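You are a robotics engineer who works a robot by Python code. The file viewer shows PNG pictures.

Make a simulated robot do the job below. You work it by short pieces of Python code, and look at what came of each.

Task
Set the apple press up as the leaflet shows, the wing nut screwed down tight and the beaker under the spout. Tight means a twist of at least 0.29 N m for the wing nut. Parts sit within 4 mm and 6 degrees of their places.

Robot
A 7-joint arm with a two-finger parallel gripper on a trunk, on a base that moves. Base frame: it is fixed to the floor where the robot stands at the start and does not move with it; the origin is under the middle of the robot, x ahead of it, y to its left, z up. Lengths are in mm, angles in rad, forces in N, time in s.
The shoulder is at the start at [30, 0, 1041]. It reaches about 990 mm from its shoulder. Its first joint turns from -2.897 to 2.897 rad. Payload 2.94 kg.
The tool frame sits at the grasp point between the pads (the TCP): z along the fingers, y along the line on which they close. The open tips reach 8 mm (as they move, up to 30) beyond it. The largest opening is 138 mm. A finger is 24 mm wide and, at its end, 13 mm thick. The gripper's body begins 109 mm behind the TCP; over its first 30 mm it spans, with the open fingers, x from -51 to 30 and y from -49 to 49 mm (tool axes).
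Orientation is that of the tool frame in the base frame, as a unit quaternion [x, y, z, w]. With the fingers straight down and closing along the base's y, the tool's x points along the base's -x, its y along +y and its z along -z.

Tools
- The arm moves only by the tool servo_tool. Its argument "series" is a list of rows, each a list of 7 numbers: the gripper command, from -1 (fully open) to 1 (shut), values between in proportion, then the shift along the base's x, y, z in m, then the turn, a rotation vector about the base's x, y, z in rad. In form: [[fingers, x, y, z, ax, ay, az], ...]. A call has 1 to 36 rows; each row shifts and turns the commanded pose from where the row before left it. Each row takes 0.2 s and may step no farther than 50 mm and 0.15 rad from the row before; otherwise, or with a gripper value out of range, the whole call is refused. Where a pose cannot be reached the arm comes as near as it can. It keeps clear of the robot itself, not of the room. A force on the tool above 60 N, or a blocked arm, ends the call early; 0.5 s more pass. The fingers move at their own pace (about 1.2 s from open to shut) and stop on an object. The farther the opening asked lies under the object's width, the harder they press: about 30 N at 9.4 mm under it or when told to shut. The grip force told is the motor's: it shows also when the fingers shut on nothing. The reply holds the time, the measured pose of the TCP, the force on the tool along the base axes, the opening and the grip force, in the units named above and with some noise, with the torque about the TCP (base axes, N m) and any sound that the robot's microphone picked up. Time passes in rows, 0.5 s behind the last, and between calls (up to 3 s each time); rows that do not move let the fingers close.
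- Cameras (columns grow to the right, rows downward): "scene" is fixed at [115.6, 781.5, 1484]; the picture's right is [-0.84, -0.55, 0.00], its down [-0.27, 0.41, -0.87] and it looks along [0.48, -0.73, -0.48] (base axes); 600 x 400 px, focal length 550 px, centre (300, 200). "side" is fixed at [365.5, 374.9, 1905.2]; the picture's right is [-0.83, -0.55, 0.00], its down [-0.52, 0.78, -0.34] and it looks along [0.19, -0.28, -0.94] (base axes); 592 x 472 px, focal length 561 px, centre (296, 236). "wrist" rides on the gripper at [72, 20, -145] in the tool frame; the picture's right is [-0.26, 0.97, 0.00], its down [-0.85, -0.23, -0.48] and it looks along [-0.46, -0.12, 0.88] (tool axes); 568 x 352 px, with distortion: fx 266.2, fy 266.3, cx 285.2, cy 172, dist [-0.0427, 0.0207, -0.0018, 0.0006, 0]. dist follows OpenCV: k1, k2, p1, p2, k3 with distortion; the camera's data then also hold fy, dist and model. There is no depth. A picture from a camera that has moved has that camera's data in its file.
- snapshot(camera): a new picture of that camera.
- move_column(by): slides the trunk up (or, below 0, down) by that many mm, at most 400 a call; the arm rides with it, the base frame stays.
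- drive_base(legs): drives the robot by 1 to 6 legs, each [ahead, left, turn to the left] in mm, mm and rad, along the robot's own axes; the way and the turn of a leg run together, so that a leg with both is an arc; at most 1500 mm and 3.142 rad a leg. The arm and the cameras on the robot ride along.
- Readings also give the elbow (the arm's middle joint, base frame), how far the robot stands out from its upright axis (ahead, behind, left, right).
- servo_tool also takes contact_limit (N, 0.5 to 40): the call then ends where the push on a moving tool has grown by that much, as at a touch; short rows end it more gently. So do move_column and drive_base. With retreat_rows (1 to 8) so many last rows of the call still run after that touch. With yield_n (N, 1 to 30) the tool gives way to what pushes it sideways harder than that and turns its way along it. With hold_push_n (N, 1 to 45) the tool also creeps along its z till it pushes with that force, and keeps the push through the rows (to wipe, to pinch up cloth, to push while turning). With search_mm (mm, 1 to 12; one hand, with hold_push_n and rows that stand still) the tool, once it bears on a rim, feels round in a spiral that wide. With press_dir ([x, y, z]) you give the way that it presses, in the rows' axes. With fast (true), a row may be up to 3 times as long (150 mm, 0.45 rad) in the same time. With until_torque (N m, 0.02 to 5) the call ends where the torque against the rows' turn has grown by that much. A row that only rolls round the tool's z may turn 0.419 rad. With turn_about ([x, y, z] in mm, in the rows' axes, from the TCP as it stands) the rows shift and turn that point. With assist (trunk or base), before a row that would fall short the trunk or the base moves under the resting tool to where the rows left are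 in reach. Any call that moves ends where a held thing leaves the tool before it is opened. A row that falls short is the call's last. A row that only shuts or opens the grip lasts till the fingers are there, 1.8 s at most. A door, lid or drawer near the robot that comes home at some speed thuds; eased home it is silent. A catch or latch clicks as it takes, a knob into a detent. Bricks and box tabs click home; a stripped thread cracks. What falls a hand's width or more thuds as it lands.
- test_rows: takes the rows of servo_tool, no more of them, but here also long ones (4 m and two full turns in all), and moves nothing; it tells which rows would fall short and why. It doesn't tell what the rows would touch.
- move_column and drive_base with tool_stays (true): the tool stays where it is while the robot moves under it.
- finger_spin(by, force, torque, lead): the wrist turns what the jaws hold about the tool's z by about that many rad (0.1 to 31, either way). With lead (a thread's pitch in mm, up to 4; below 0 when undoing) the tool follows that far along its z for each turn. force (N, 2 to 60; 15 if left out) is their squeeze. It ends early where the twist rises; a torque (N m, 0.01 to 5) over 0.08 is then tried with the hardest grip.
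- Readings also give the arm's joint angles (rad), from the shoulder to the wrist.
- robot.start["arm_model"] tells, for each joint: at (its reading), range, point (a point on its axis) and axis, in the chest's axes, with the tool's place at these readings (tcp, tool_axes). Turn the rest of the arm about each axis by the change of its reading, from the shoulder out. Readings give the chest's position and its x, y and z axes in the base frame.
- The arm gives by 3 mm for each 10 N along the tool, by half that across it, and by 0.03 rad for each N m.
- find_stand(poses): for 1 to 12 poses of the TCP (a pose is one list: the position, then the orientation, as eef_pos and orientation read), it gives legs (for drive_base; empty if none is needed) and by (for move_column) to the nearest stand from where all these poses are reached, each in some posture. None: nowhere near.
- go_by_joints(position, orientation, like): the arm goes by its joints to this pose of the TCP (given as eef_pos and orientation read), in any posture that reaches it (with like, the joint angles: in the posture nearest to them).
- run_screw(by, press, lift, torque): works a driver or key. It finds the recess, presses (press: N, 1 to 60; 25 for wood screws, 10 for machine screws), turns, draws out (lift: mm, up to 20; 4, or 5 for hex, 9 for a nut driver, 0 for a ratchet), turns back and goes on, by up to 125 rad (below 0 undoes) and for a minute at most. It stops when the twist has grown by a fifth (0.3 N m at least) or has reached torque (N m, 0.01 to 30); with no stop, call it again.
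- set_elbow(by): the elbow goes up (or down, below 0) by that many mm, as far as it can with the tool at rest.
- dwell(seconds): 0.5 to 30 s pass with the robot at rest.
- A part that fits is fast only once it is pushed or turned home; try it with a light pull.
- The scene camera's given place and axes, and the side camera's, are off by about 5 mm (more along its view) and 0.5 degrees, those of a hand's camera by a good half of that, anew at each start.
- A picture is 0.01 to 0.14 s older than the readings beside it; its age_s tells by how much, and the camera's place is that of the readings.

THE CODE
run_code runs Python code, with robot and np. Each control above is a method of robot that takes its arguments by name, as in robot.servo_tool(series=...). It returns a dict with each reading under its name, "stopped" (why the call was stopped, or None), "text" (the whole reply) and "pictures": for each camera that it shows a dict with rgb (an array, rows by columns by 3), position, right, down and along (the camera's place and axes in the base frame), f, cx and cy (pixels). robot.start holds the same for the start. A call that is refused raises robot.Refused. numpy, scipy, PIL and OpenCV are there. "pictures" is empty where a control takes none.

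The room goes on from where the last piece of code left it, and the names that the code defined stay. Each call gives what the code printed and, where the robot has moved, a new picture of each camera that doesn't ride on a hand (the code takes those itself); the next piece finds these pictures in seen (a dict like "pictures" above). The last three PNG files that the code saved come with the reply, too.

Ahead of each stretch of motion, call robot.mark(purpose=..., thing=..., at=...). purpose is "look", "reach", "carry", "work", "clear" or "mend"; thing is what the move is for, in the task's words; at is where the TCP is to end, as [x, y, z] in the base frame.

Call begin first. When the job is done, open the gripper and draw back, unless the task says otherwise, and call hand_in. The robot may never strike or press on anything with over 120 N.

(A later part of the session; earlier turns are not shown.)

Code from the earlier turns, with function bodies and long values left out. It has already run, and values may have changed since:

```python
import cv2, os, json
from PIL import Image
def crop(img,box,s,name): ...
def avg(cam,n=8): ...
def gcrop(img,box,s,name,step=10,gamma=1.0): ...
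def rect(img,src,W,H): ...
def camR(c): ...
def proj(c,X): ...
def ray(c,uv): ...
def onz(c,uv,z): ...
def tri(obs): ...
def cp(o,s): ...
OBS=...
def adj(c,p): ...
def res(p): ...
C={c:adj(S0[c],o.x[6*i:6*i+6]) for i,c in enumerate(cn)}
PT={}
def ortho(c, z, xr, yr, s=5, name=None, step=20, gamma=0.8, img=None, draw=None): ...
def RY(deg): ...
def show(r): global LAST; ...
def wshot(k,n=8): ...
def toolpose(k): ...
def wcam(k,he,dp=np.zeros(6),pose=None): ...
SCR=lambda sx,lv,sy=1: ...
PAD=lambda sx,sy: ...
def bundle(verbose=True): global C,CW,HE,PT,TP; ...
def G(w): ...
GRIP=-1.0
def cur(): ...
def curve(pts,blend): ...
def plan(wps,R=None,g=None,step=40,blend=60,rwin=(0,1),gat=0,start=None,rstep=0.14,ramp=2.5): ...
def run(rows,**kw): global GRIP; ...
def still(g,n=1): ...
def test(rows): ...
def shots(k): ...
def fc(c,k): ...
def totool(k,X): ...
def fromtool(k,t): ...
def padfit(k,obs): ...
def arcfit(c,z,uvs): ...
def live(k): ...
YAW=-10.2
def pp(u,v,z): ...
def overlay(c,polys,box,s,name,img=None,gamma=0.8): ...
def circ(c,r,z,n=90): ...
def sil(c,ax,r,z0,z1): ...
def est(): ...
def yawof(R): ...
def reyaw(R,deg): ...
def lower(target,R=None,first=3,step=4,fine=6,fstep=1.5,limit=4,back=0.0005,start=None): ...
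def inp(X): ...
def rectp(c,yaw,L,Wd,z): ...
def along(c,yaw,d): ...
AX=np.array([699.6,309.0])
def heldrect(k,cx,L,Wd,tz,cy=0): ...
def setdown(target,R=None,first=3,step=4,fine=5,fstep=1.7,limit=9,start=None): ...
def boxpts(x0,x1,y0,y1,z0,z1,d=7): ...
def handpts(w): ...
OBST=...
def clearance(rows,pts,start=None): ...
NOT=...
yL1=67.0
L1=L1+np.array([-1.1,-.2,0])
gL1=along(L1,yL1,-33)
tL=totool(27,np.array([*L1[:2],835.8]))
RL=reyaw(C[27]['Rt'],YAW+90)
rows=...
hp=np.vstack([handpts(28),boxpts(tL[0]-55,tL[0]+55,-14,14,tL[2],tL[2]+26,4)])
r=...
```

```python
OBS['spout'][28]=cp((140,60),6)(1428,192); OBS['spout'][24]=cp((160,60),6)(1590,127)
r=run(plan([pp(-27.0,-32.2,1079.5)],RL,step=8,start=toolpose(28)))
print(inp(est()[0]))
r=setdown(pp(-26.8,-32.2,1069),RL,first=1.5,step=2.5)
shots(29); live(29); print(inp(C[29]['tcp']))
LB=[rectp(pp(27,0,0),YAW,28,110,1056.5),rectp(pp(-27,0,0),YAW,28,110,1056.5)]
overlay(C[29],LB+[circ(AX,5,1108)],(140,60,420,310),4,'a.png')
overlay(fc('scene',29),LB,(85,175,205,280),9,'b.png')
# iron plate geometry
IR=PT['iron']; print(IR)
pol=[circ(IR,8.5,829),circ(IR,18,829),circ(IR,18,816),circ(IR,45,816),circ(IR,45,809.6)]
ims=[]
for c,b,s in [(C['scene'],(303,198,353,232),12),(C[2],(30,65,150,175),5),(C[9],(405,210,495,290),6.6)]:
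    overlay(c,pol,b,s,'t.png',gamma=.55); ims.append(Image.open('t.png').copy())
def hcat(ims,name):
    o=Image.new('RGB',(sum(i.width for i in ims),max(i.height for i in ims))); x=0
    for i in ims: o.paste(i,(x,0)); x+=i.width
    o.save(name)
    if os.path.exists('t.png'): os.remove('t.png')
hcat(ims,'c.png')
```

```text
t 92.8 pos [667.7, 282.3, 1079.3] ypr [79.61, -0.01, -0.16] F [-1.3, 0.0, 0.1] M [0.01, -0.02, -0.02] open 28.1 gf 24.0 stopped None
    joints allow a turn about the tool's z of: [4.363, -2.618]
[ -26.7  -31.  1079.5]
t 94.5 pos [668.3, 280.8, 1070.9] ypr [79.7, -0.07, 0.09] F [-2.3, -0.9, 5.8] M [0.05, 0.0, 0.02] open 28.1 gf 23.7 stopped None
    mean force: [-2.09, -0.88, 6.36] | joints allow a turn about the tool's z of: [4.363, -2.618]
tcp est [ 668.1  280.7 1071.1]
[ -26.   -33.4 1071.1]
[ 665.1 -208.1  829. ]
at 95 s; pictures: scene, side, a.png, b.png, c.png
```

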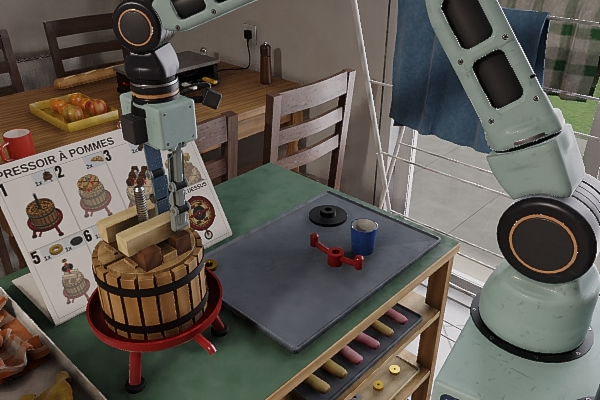

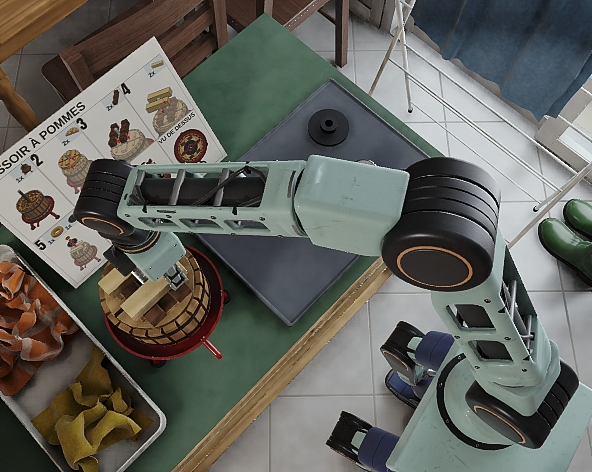

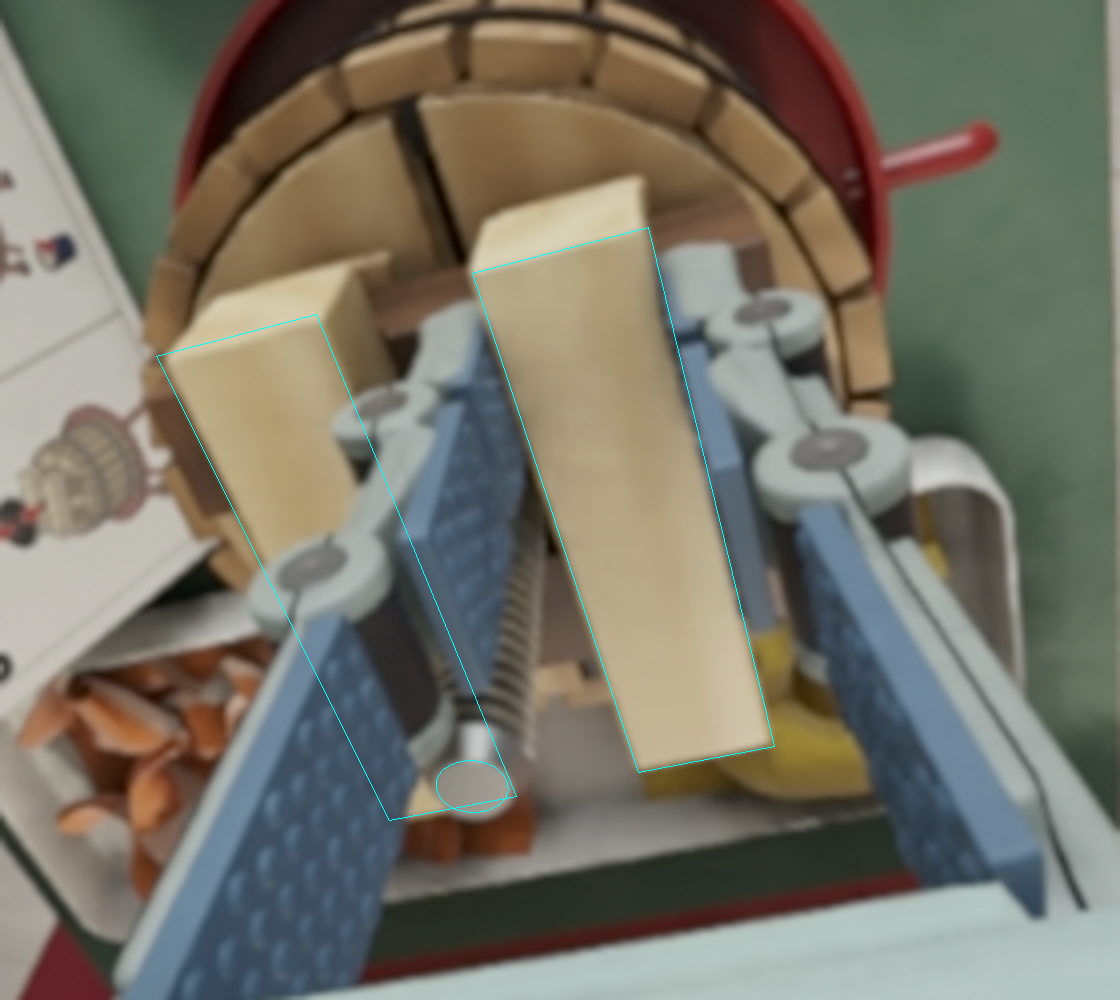

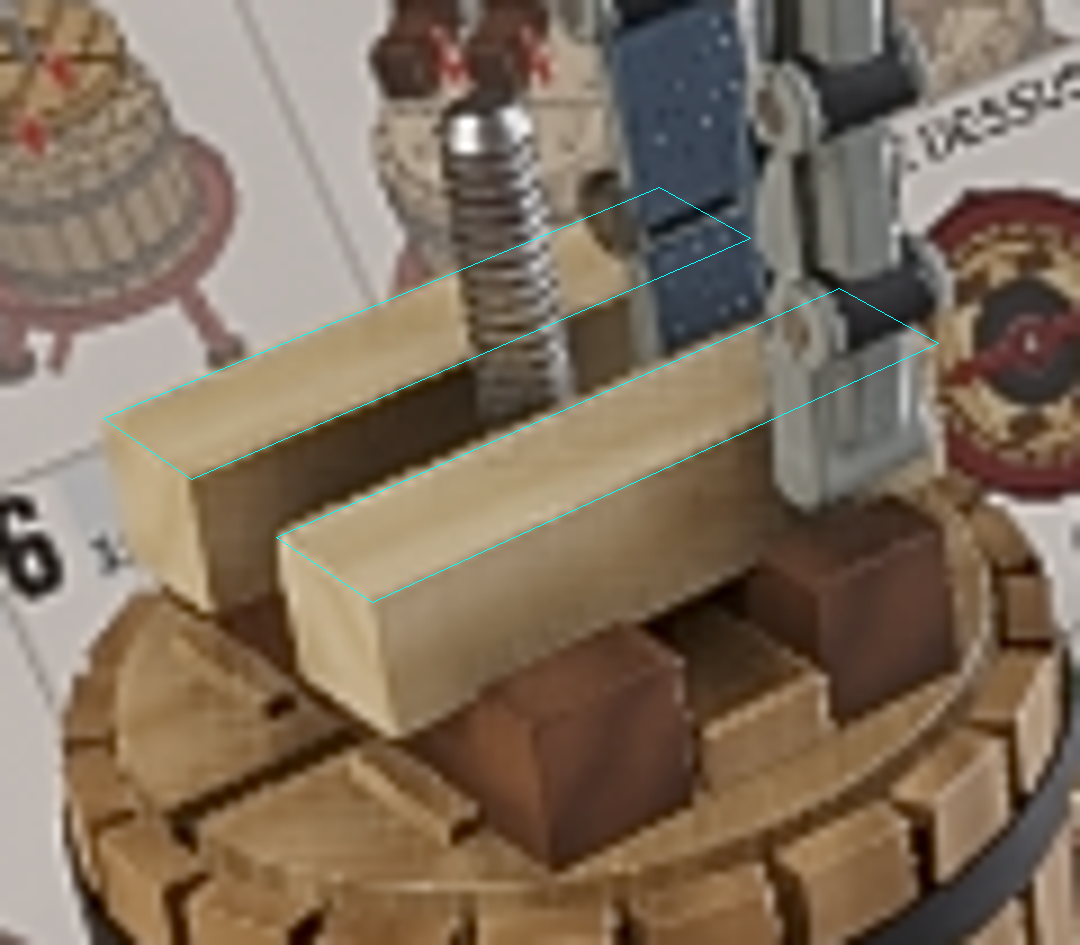

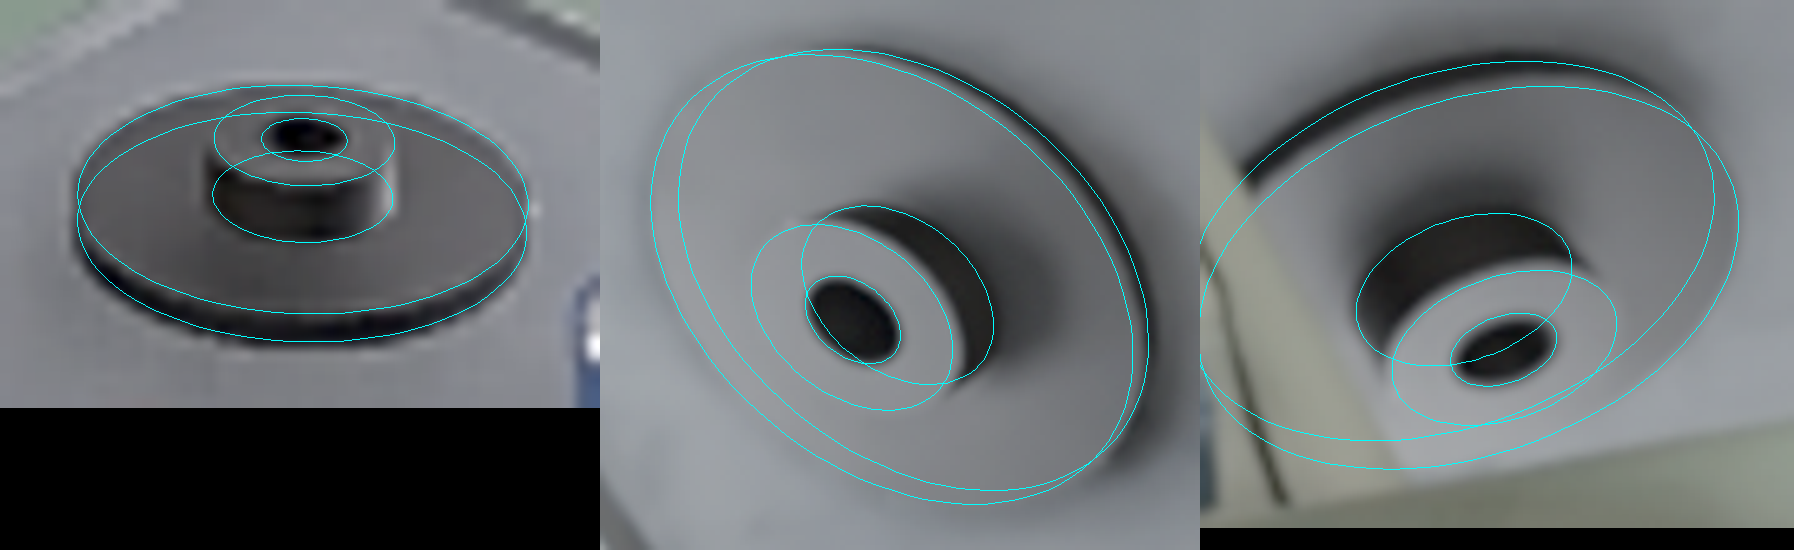

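```python
OBST['light']=(AX,69,1058)
robot.mark(purpose='clear',thing='second light block',at=[float(x) for x in pp(-27,-38,1110)])
r=run(still(G(38)))
robot.mark(purpose='reach',thing='iron pressure plate',at=[float(IR[0]),float(IR[1]),847.5])
rows=plan([pp(-26.3,-36,1125),pp(-15,-130,1120),(IR[0],IR[1],965),(IR[0],IR[1],882)],RY(YAW),G(56),blend=[22,45,55],step=42,gat=.3,rwin=(.15,.92))
clearance(rows,handpts(40))
if 'every row' in test(rows):
    r=run(rows); shots(30); live(30)
    pol=[circ(IR,8.3,828.7),circ(IR,19,828.7),circ(IR,45,816.5)]
    overlay(C[30],pol,(200,60,380,220),8,'a.png',gamma=.6)
    ortho(fc('side',30),1056.5,(600,800),(210,410),5,'b.png',draw=LB)
    overlay(fc('scene',30),LB,(85,175,205,280),9,'c.png')
```

```text
t 95.5 pos [668.6, 281.4, 1070.1] ypr [79.7, -0.06, 0.25] F [0.3, -0.7, -0.2] M [-0.03, 0.01, -0.03] open 37.9 gf 0.0 stopped None
    mean force: [-0.13, -0.26, -0.21] | joints allow a turn about the tool's z of: [4.363, -2.618]
{'pan': (117.7, 0), 'basket': (30.7, 0), 'dark': (6.7, 0), 'spindle': (9.0, 0), 'beaker': (99.2, 17), 'nut': (82.8, 17), 'light': (-15.3, 0)}
18 rows: every row is in reach
t 99.6 pos [664.6, -209.9, 879.6] ypr [-9.87, 0.01, 0.11] F [0.4, -0.6, -0.5] M [0.03, -0.01, 0.0] open 55.8 gf 0.1 stopped None
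    joints allow a turn about the tool's z of: [3.84, -2.967]
tcp est [ 664.1 -210.7  879.9]
at 100 s; pictures: scene, side, a.png, b.png, c.png
```

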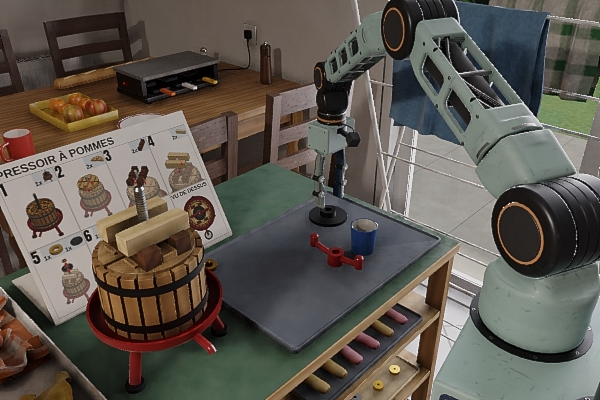

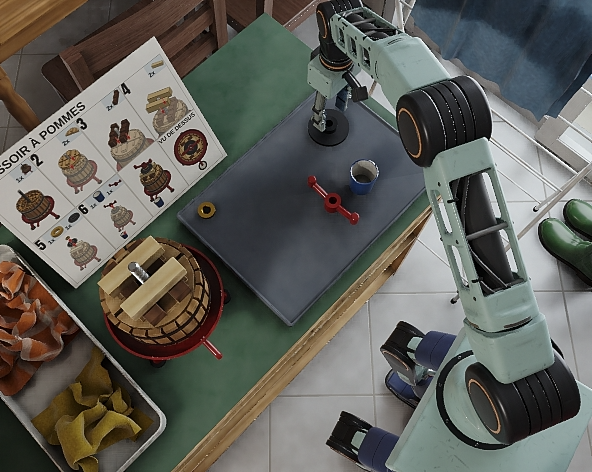

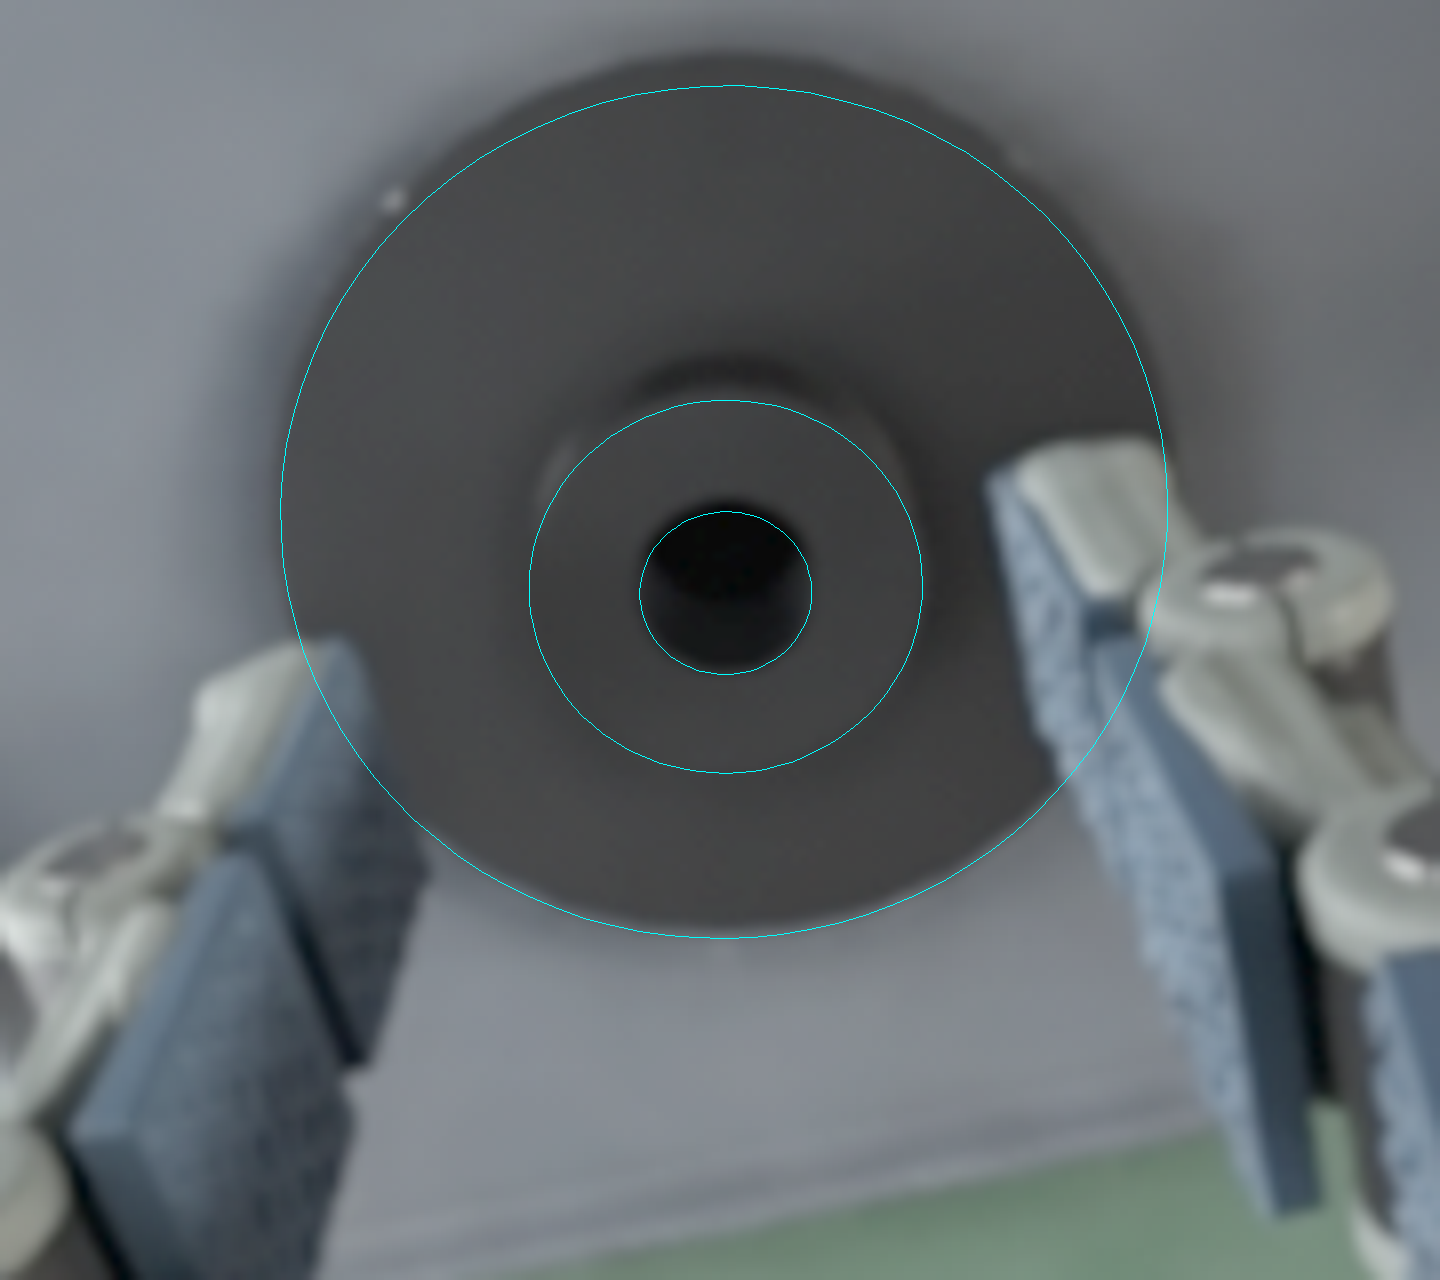

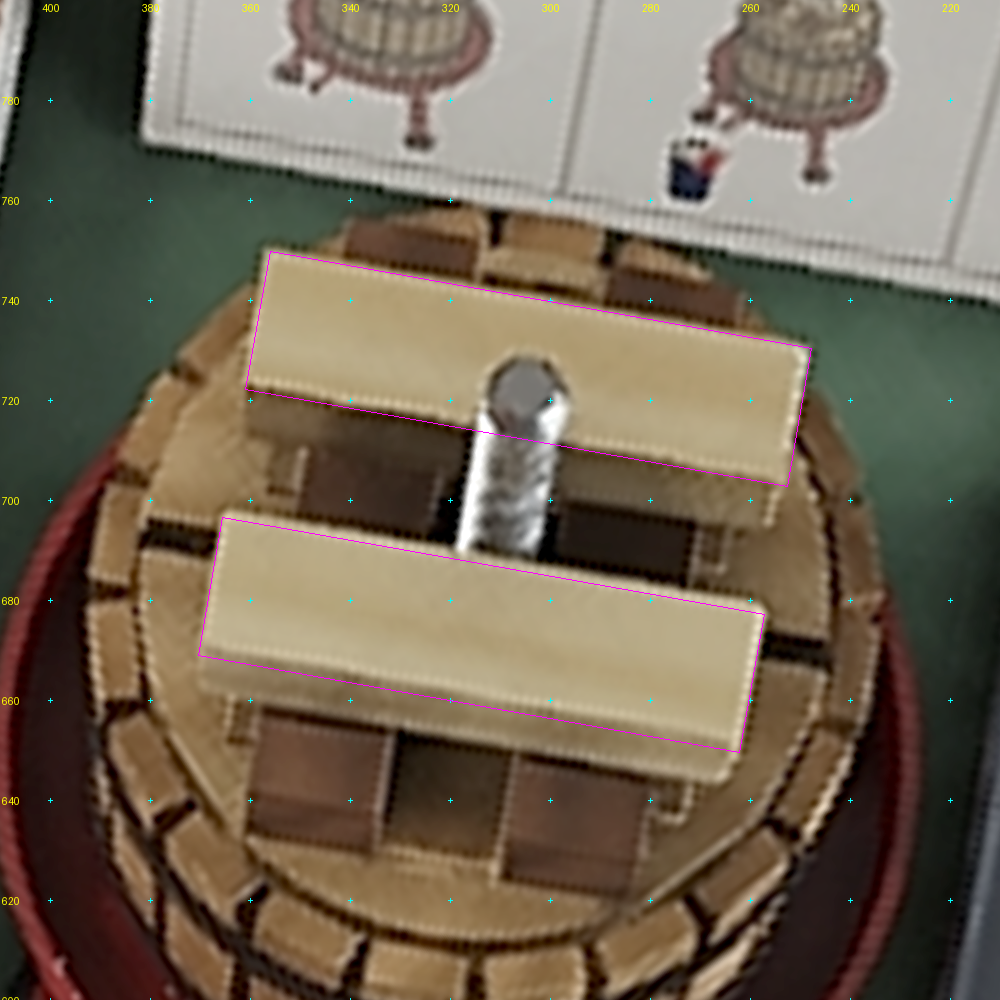

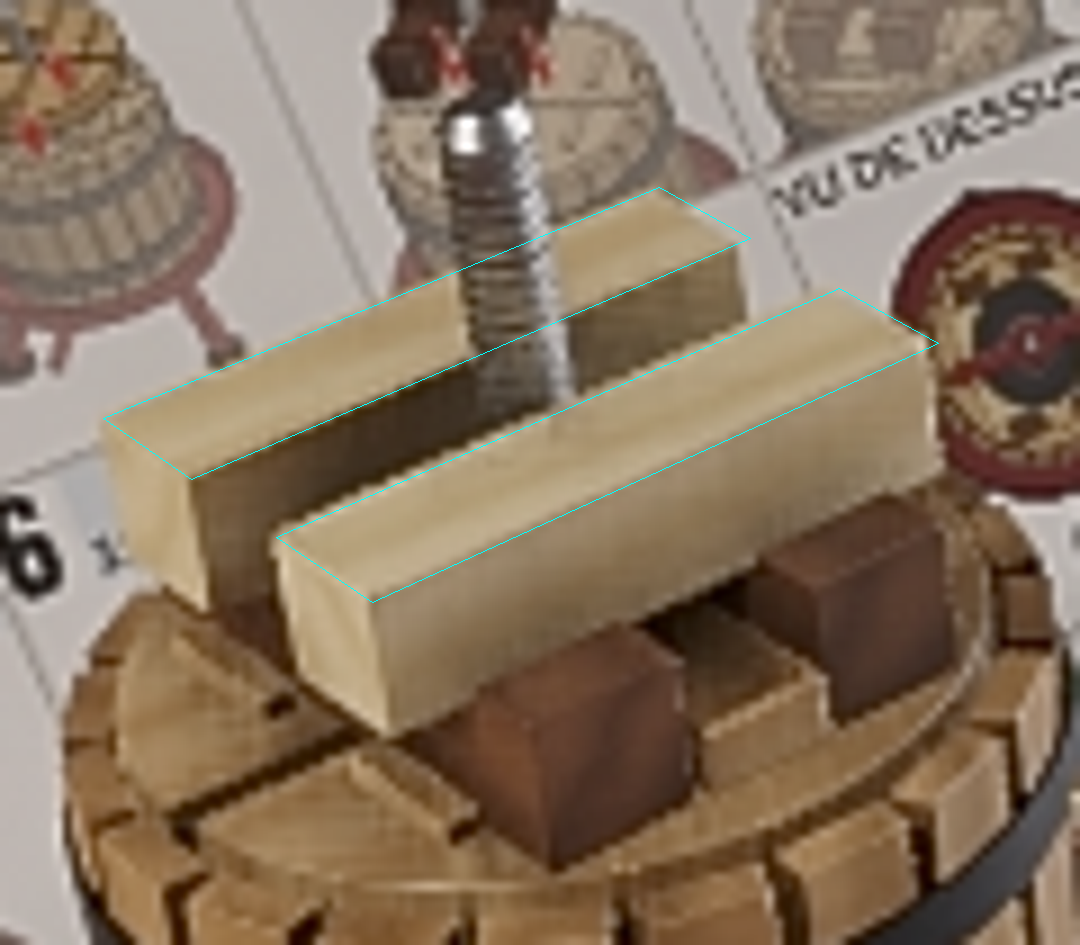

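```python
w30=cp((200,60),8)
IRc=onz(C[30],w30(725,581),828.7); print(IRc)
r=run(plan([(IRc[0],IRc[1],848)],RY(YAW),step=15,start=toolpose(30)))
assert abs(r['eef_pos'][2]-848)<2 and abs(r['force'][2])<5
r=run(still(G(42))+still(G(29)))
shots(31); live(31)
pol=[circ(C[31]['tcp'],8.3,828.7),circ(C[31]['tcp'],19,828.7),circ(C[31]['tcp'],45,816.5)]
overlay(C[31],pol,(200,60,380,220),7,'a.png',gamma=.6)
```

```text
[ 663.8 -207.6  828.7]
t 100.8 pos [667.0, -207.1, 847.1] ypr [-10.44, 0.0, 0.0] F [-0.4, 0.2, 0.5] M [-0.03, 0.02, 0.01] open 55.8 gf 0.0 stopped None
    joints allow a turn about the tool's z of: [3.84, -2.967]
t 101.7 pos [667.0, -207.3, 847.2] ypr [-10.44, 0.0, 0.0] F [0.0, -0.6, 1.0] M [-0.13, -0.01, 0.03] open 37.3 gf 23.9 stopped None
    mean force: [0.12, 0.01, -0.28] | joints allow a turn about the tool's z of: [3.84, -2.967]
tcp est [ 666.3 -208.6  847.1]
at 102 s; pictures: scene, side, a.png
```

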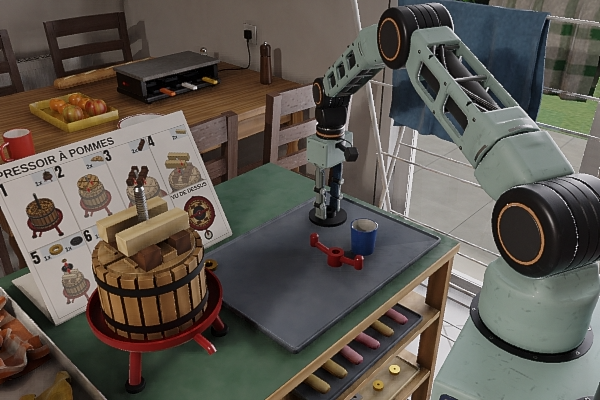

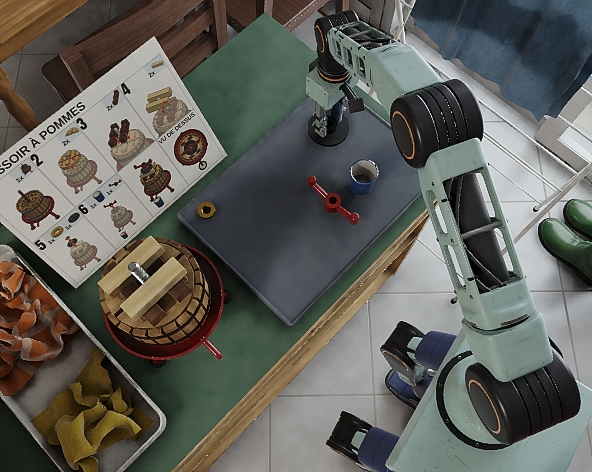

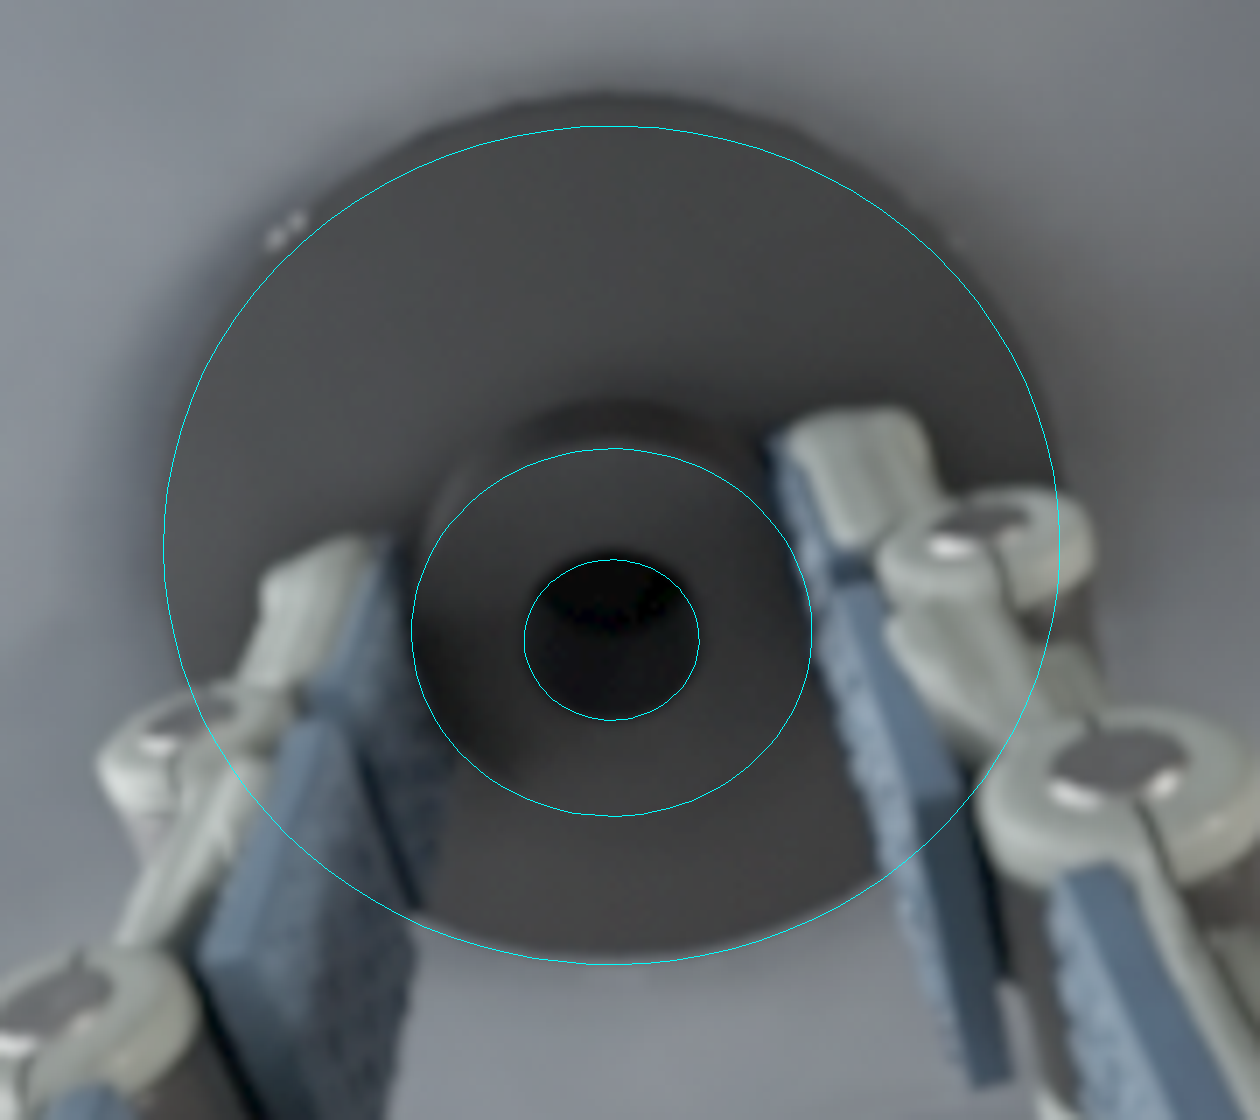

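```python
RI=C[31]['Rt']
def discpts(r,z0,z1):
    return np.vstack([np.c_[circ((0,0),rr,z,24)] for rr in np.linspace(9,r,5) for z in (z0,z1)])
rows=plan([(667,-203,950),pp(0,-140,1185),pp(.7,-.2,1185),pp(.7,-.2,1160)],RI,blend=[60,70,22],step=42)
hp=np.vstack([handpts(38),discpts(45,30,39)])
if clearance(rows,hp)>10 and 'every row' in test(rows):
    robot.mark(purpose='carry',thing='iron pressure plate',at=[float(x) for x in pp(.7,0,1095)])
    r=run(rows); shots(32); live(32); print(inp(C[32]['tcp']))
    def heldcirc(k,r,tz,c=(0,0)): return np.array([fromtool(k,p) for p in circ(c,r,tz)])
    pol=[heldcirc(32,8.3,18.4,(.7,.2)),heldcirc(32,45,30.6,(.7,.2))]
    overlay(C[32],pol+LB+[circ(AX,83,1001)],(170,10,410,220),6,'a.png',gamma=.7)
    overlay(fc('scene',32),pol+[heldcirc(32,45,38.6,(.7,.2)),circ(AX,5,1108)],(85,135,205,250),9,'b.png')
```

```text
{'pan': (179.0, 10), 'basket': (108.9, 18), 'dark': (84.9, 18), 'spindle': (12.0, 18), 'beaker': (76.9, 2), 'nut': (70.0, 2), 'light': (62.9, 18)}
19 rows: every row is in reach
t 105.9 pos [699.1, 309.6, 1158.3] ypr [-10.44, 0.0, 0.0] F [-1.0, -0.8, -5.5] M [0.01, 0.02, -0.05] open 37.3 gf 24.6 stopped None
    joints allow a turn about the tool's z of: [2.793, -3.84]
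tcp est [ 698.9  309.5 1158.5]
[  -0.8    0.4 1158.5]
at 106 s; pictures: scene, side, a.png, b.png
```

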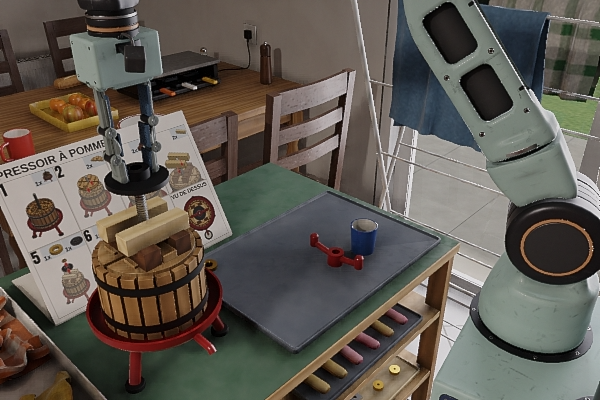

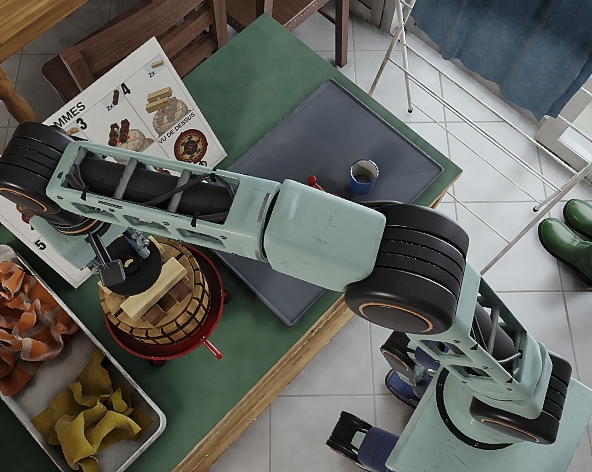

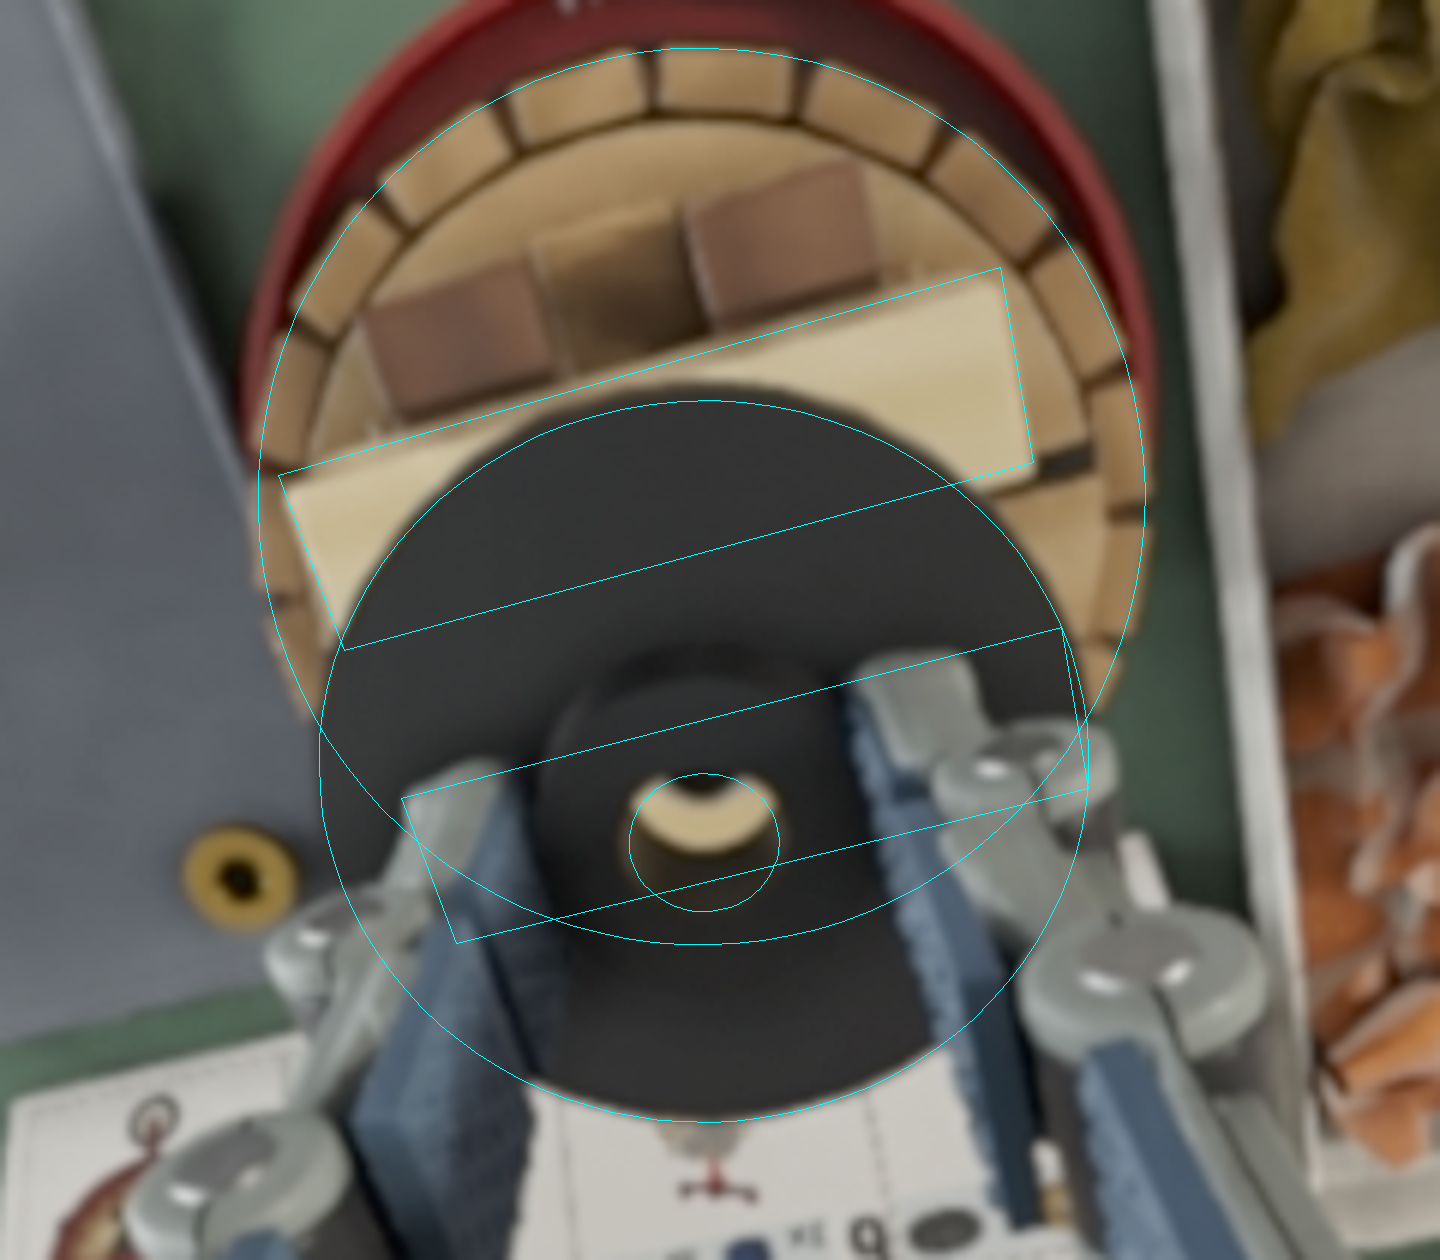

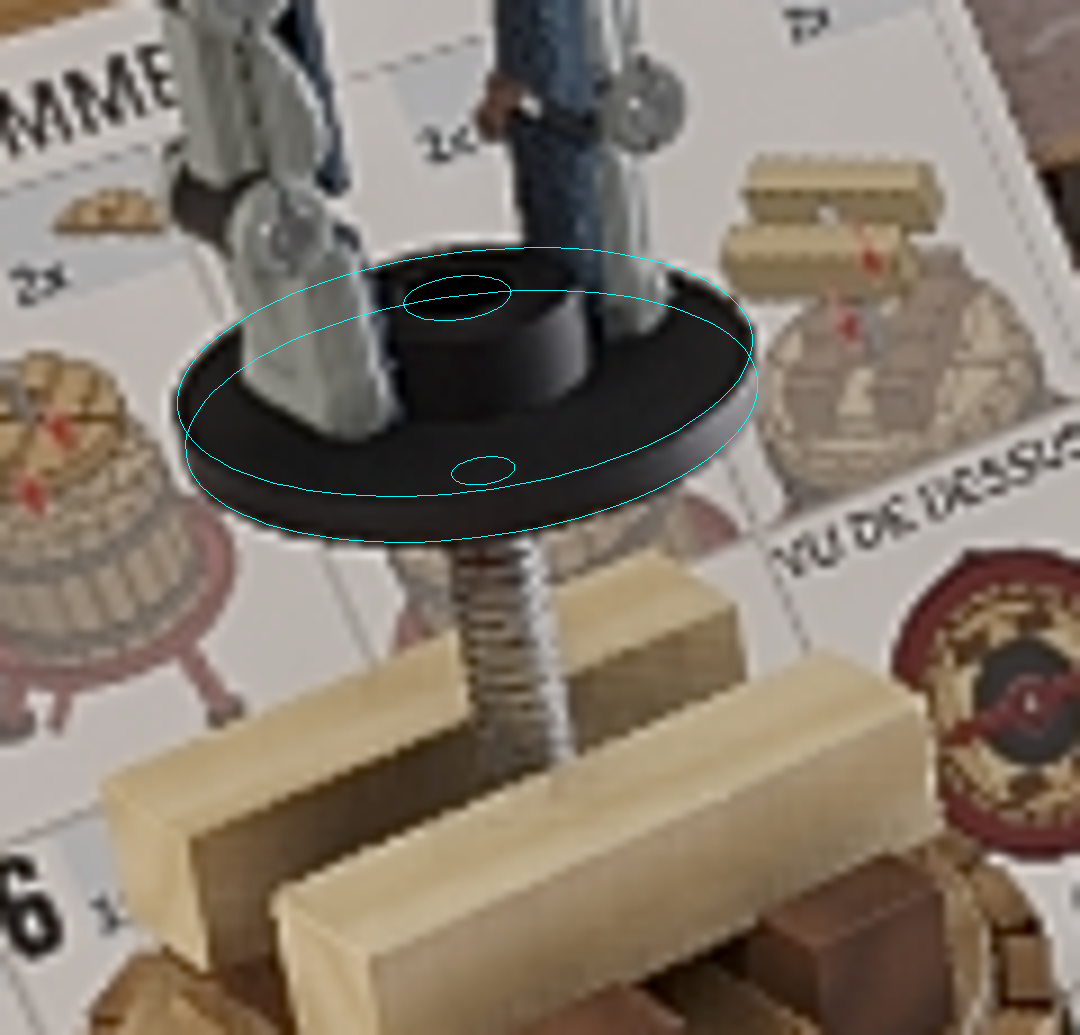

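```python
p,Rt=toolpose(32); d=(pp(.7,-.1,0)-p)/1000
rows=[[GRIP,float(d[0]),float(d[1]),-.003,0,0,0]]+[[GRIP,0,0,-.003,0,0,0]]*7
r=run(rows,contact_limit=6)
if not r['stopped'] and np.hypot(*r['force'][:2])<3:
    r=setdown(pp(.7,-.1,1091.5),None,first=4,step=5,limit=10)
shots(33); live(33); print(inp(C[33]['tcp']))
pol=[circ(AX,45,1064.8),circ(AX,19,1077),circ(AX,5,1108)]
overlay(C[33],pol,(170,50,410,240),5,'a.png',gamma=.7)
overlay(fc('scene',33),pol,(85,155,205,270),9,'b.png')
```

```text
t 108.4 pos [698.9, 309.7, 1134.9] ypr [-10.44, 0.0, 0.0] F [0.0, 0.0, -4.2] M [0.0, -0.08, -0.01] open 37.3 gf 24.5 stopped None
    joints allow a turn about the tool's z of: [2.793, -3.84]
t 111.2 pos [700.0, 306.4, 1096.3] ypr [-10.44, 0.0, 0.0] F [1.1, -0.3, 2.7] M [-0.01, 0.0, -0.01] open 37.3 gf 24.2 stopped None
    mean force: [0.19, 0.21, 1.8] | joints allow a turn about the tool's z of: [2.793, -4.014]
tcp est [ 700.   306.5 1096.2]
[   0.8   -2.4 1096.2]
at 111 s; pictures: scene, side, a.png, b.png
```

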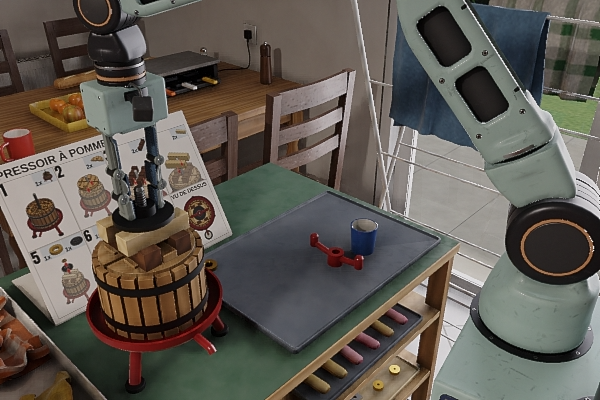

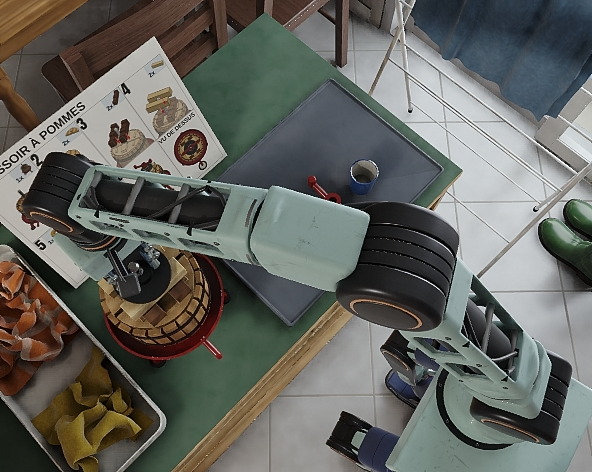

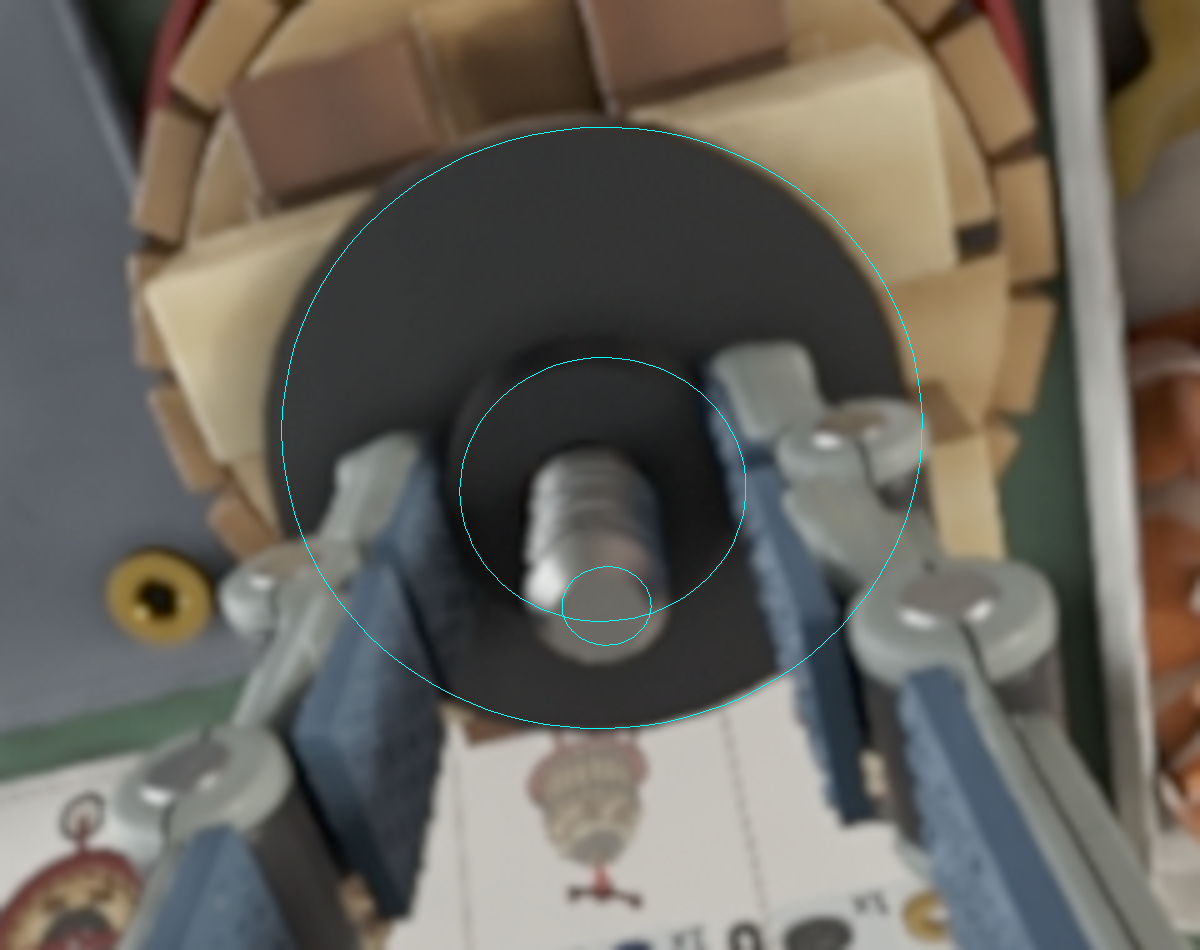

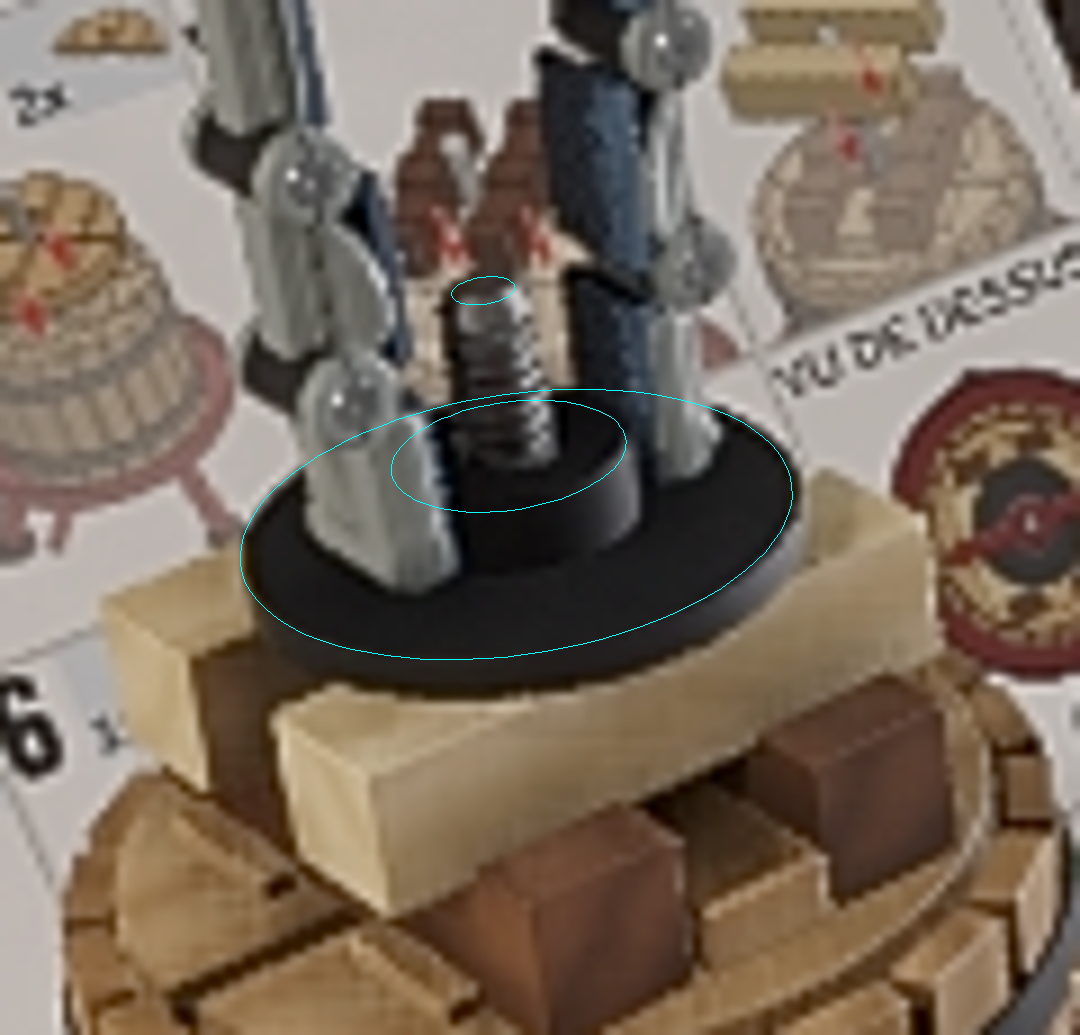

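```python
OBST['iron']=(AX,46,1078)
WS=PT['washer']
robot.mark(purpose='clear',thing='iron pressure plate',at=[float(x) for x in pp(5,0,1150)])
r=run(still(G(50)))
robot.mark(purpose='reach',thing='brass washer',at=[float(WS[0]),float(WS[1]),840])
rows=plan([pp(3,-2,1172),pp(100,-175,1085),(WS[0],WS[1],1000),(WS[0],WS[1],868)],RY(YAW),blend=[30,60,30],step=40)
clearance(rows,handpts(50))
if 'every row' in test(rows):
    r=run(rows); shots(34); live(34)
    pol=[circ(WS,9,816.3),circ(WS,18.5,816.3),circ(WS,18.5,809)]
    overlay(C[34],pol,(220,90,360,200),9,'a.png',gamma=.7)
    ims=[]
    for c,b,s in [(C['scene'],(198,252,224,276),20),(C[2],(400,95,460,150),9),(C[22],(265,232,320,280),10)]:
        overlay(c,pol,b,s,'t.png',gamma=.6); ims.append(Image.open('t.png').copy())
    hcat(ims,'b.png')
```

```text
t 113.0 pos [700.1, 306.4, 1096.3] ypr [-10.44, 0.0, 0.0] F [0.1, -0.1, -0.2] M [0.03, 0.0, 0.0] open 50.2 gf 0.0 stopped None
    mean force: [-0.26, -0.15, -0.65] | joints allow a turn about the tool's z of: [2.793, -4.014]
{'pan': (59.4, 14), 'basket': (56.9, 0), 'dark': (32.9, 0), 'spindle': (12.1, 2), 'beaker': (256.0, 14), 'nut': (151.1, 14), 'light': (10.9, 0), 'iron': (-9.1, 0)}
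15 rows: every row is in reach
t 116.5 pos [773.3, 102.9, 863.7] ypr [-10.33, -0.02, -0.23] F [0.3, -0.7, -0.3] M [0.02, 0.02, -0.01] open 50.2 gf 0.1 stopped None
    joints allow a turn about the tool's z of: [3.316, -3.491]
tcp est [773.1 102.5 863.6]
at 116 s; pictures: scene, side, a.png, b.png
```

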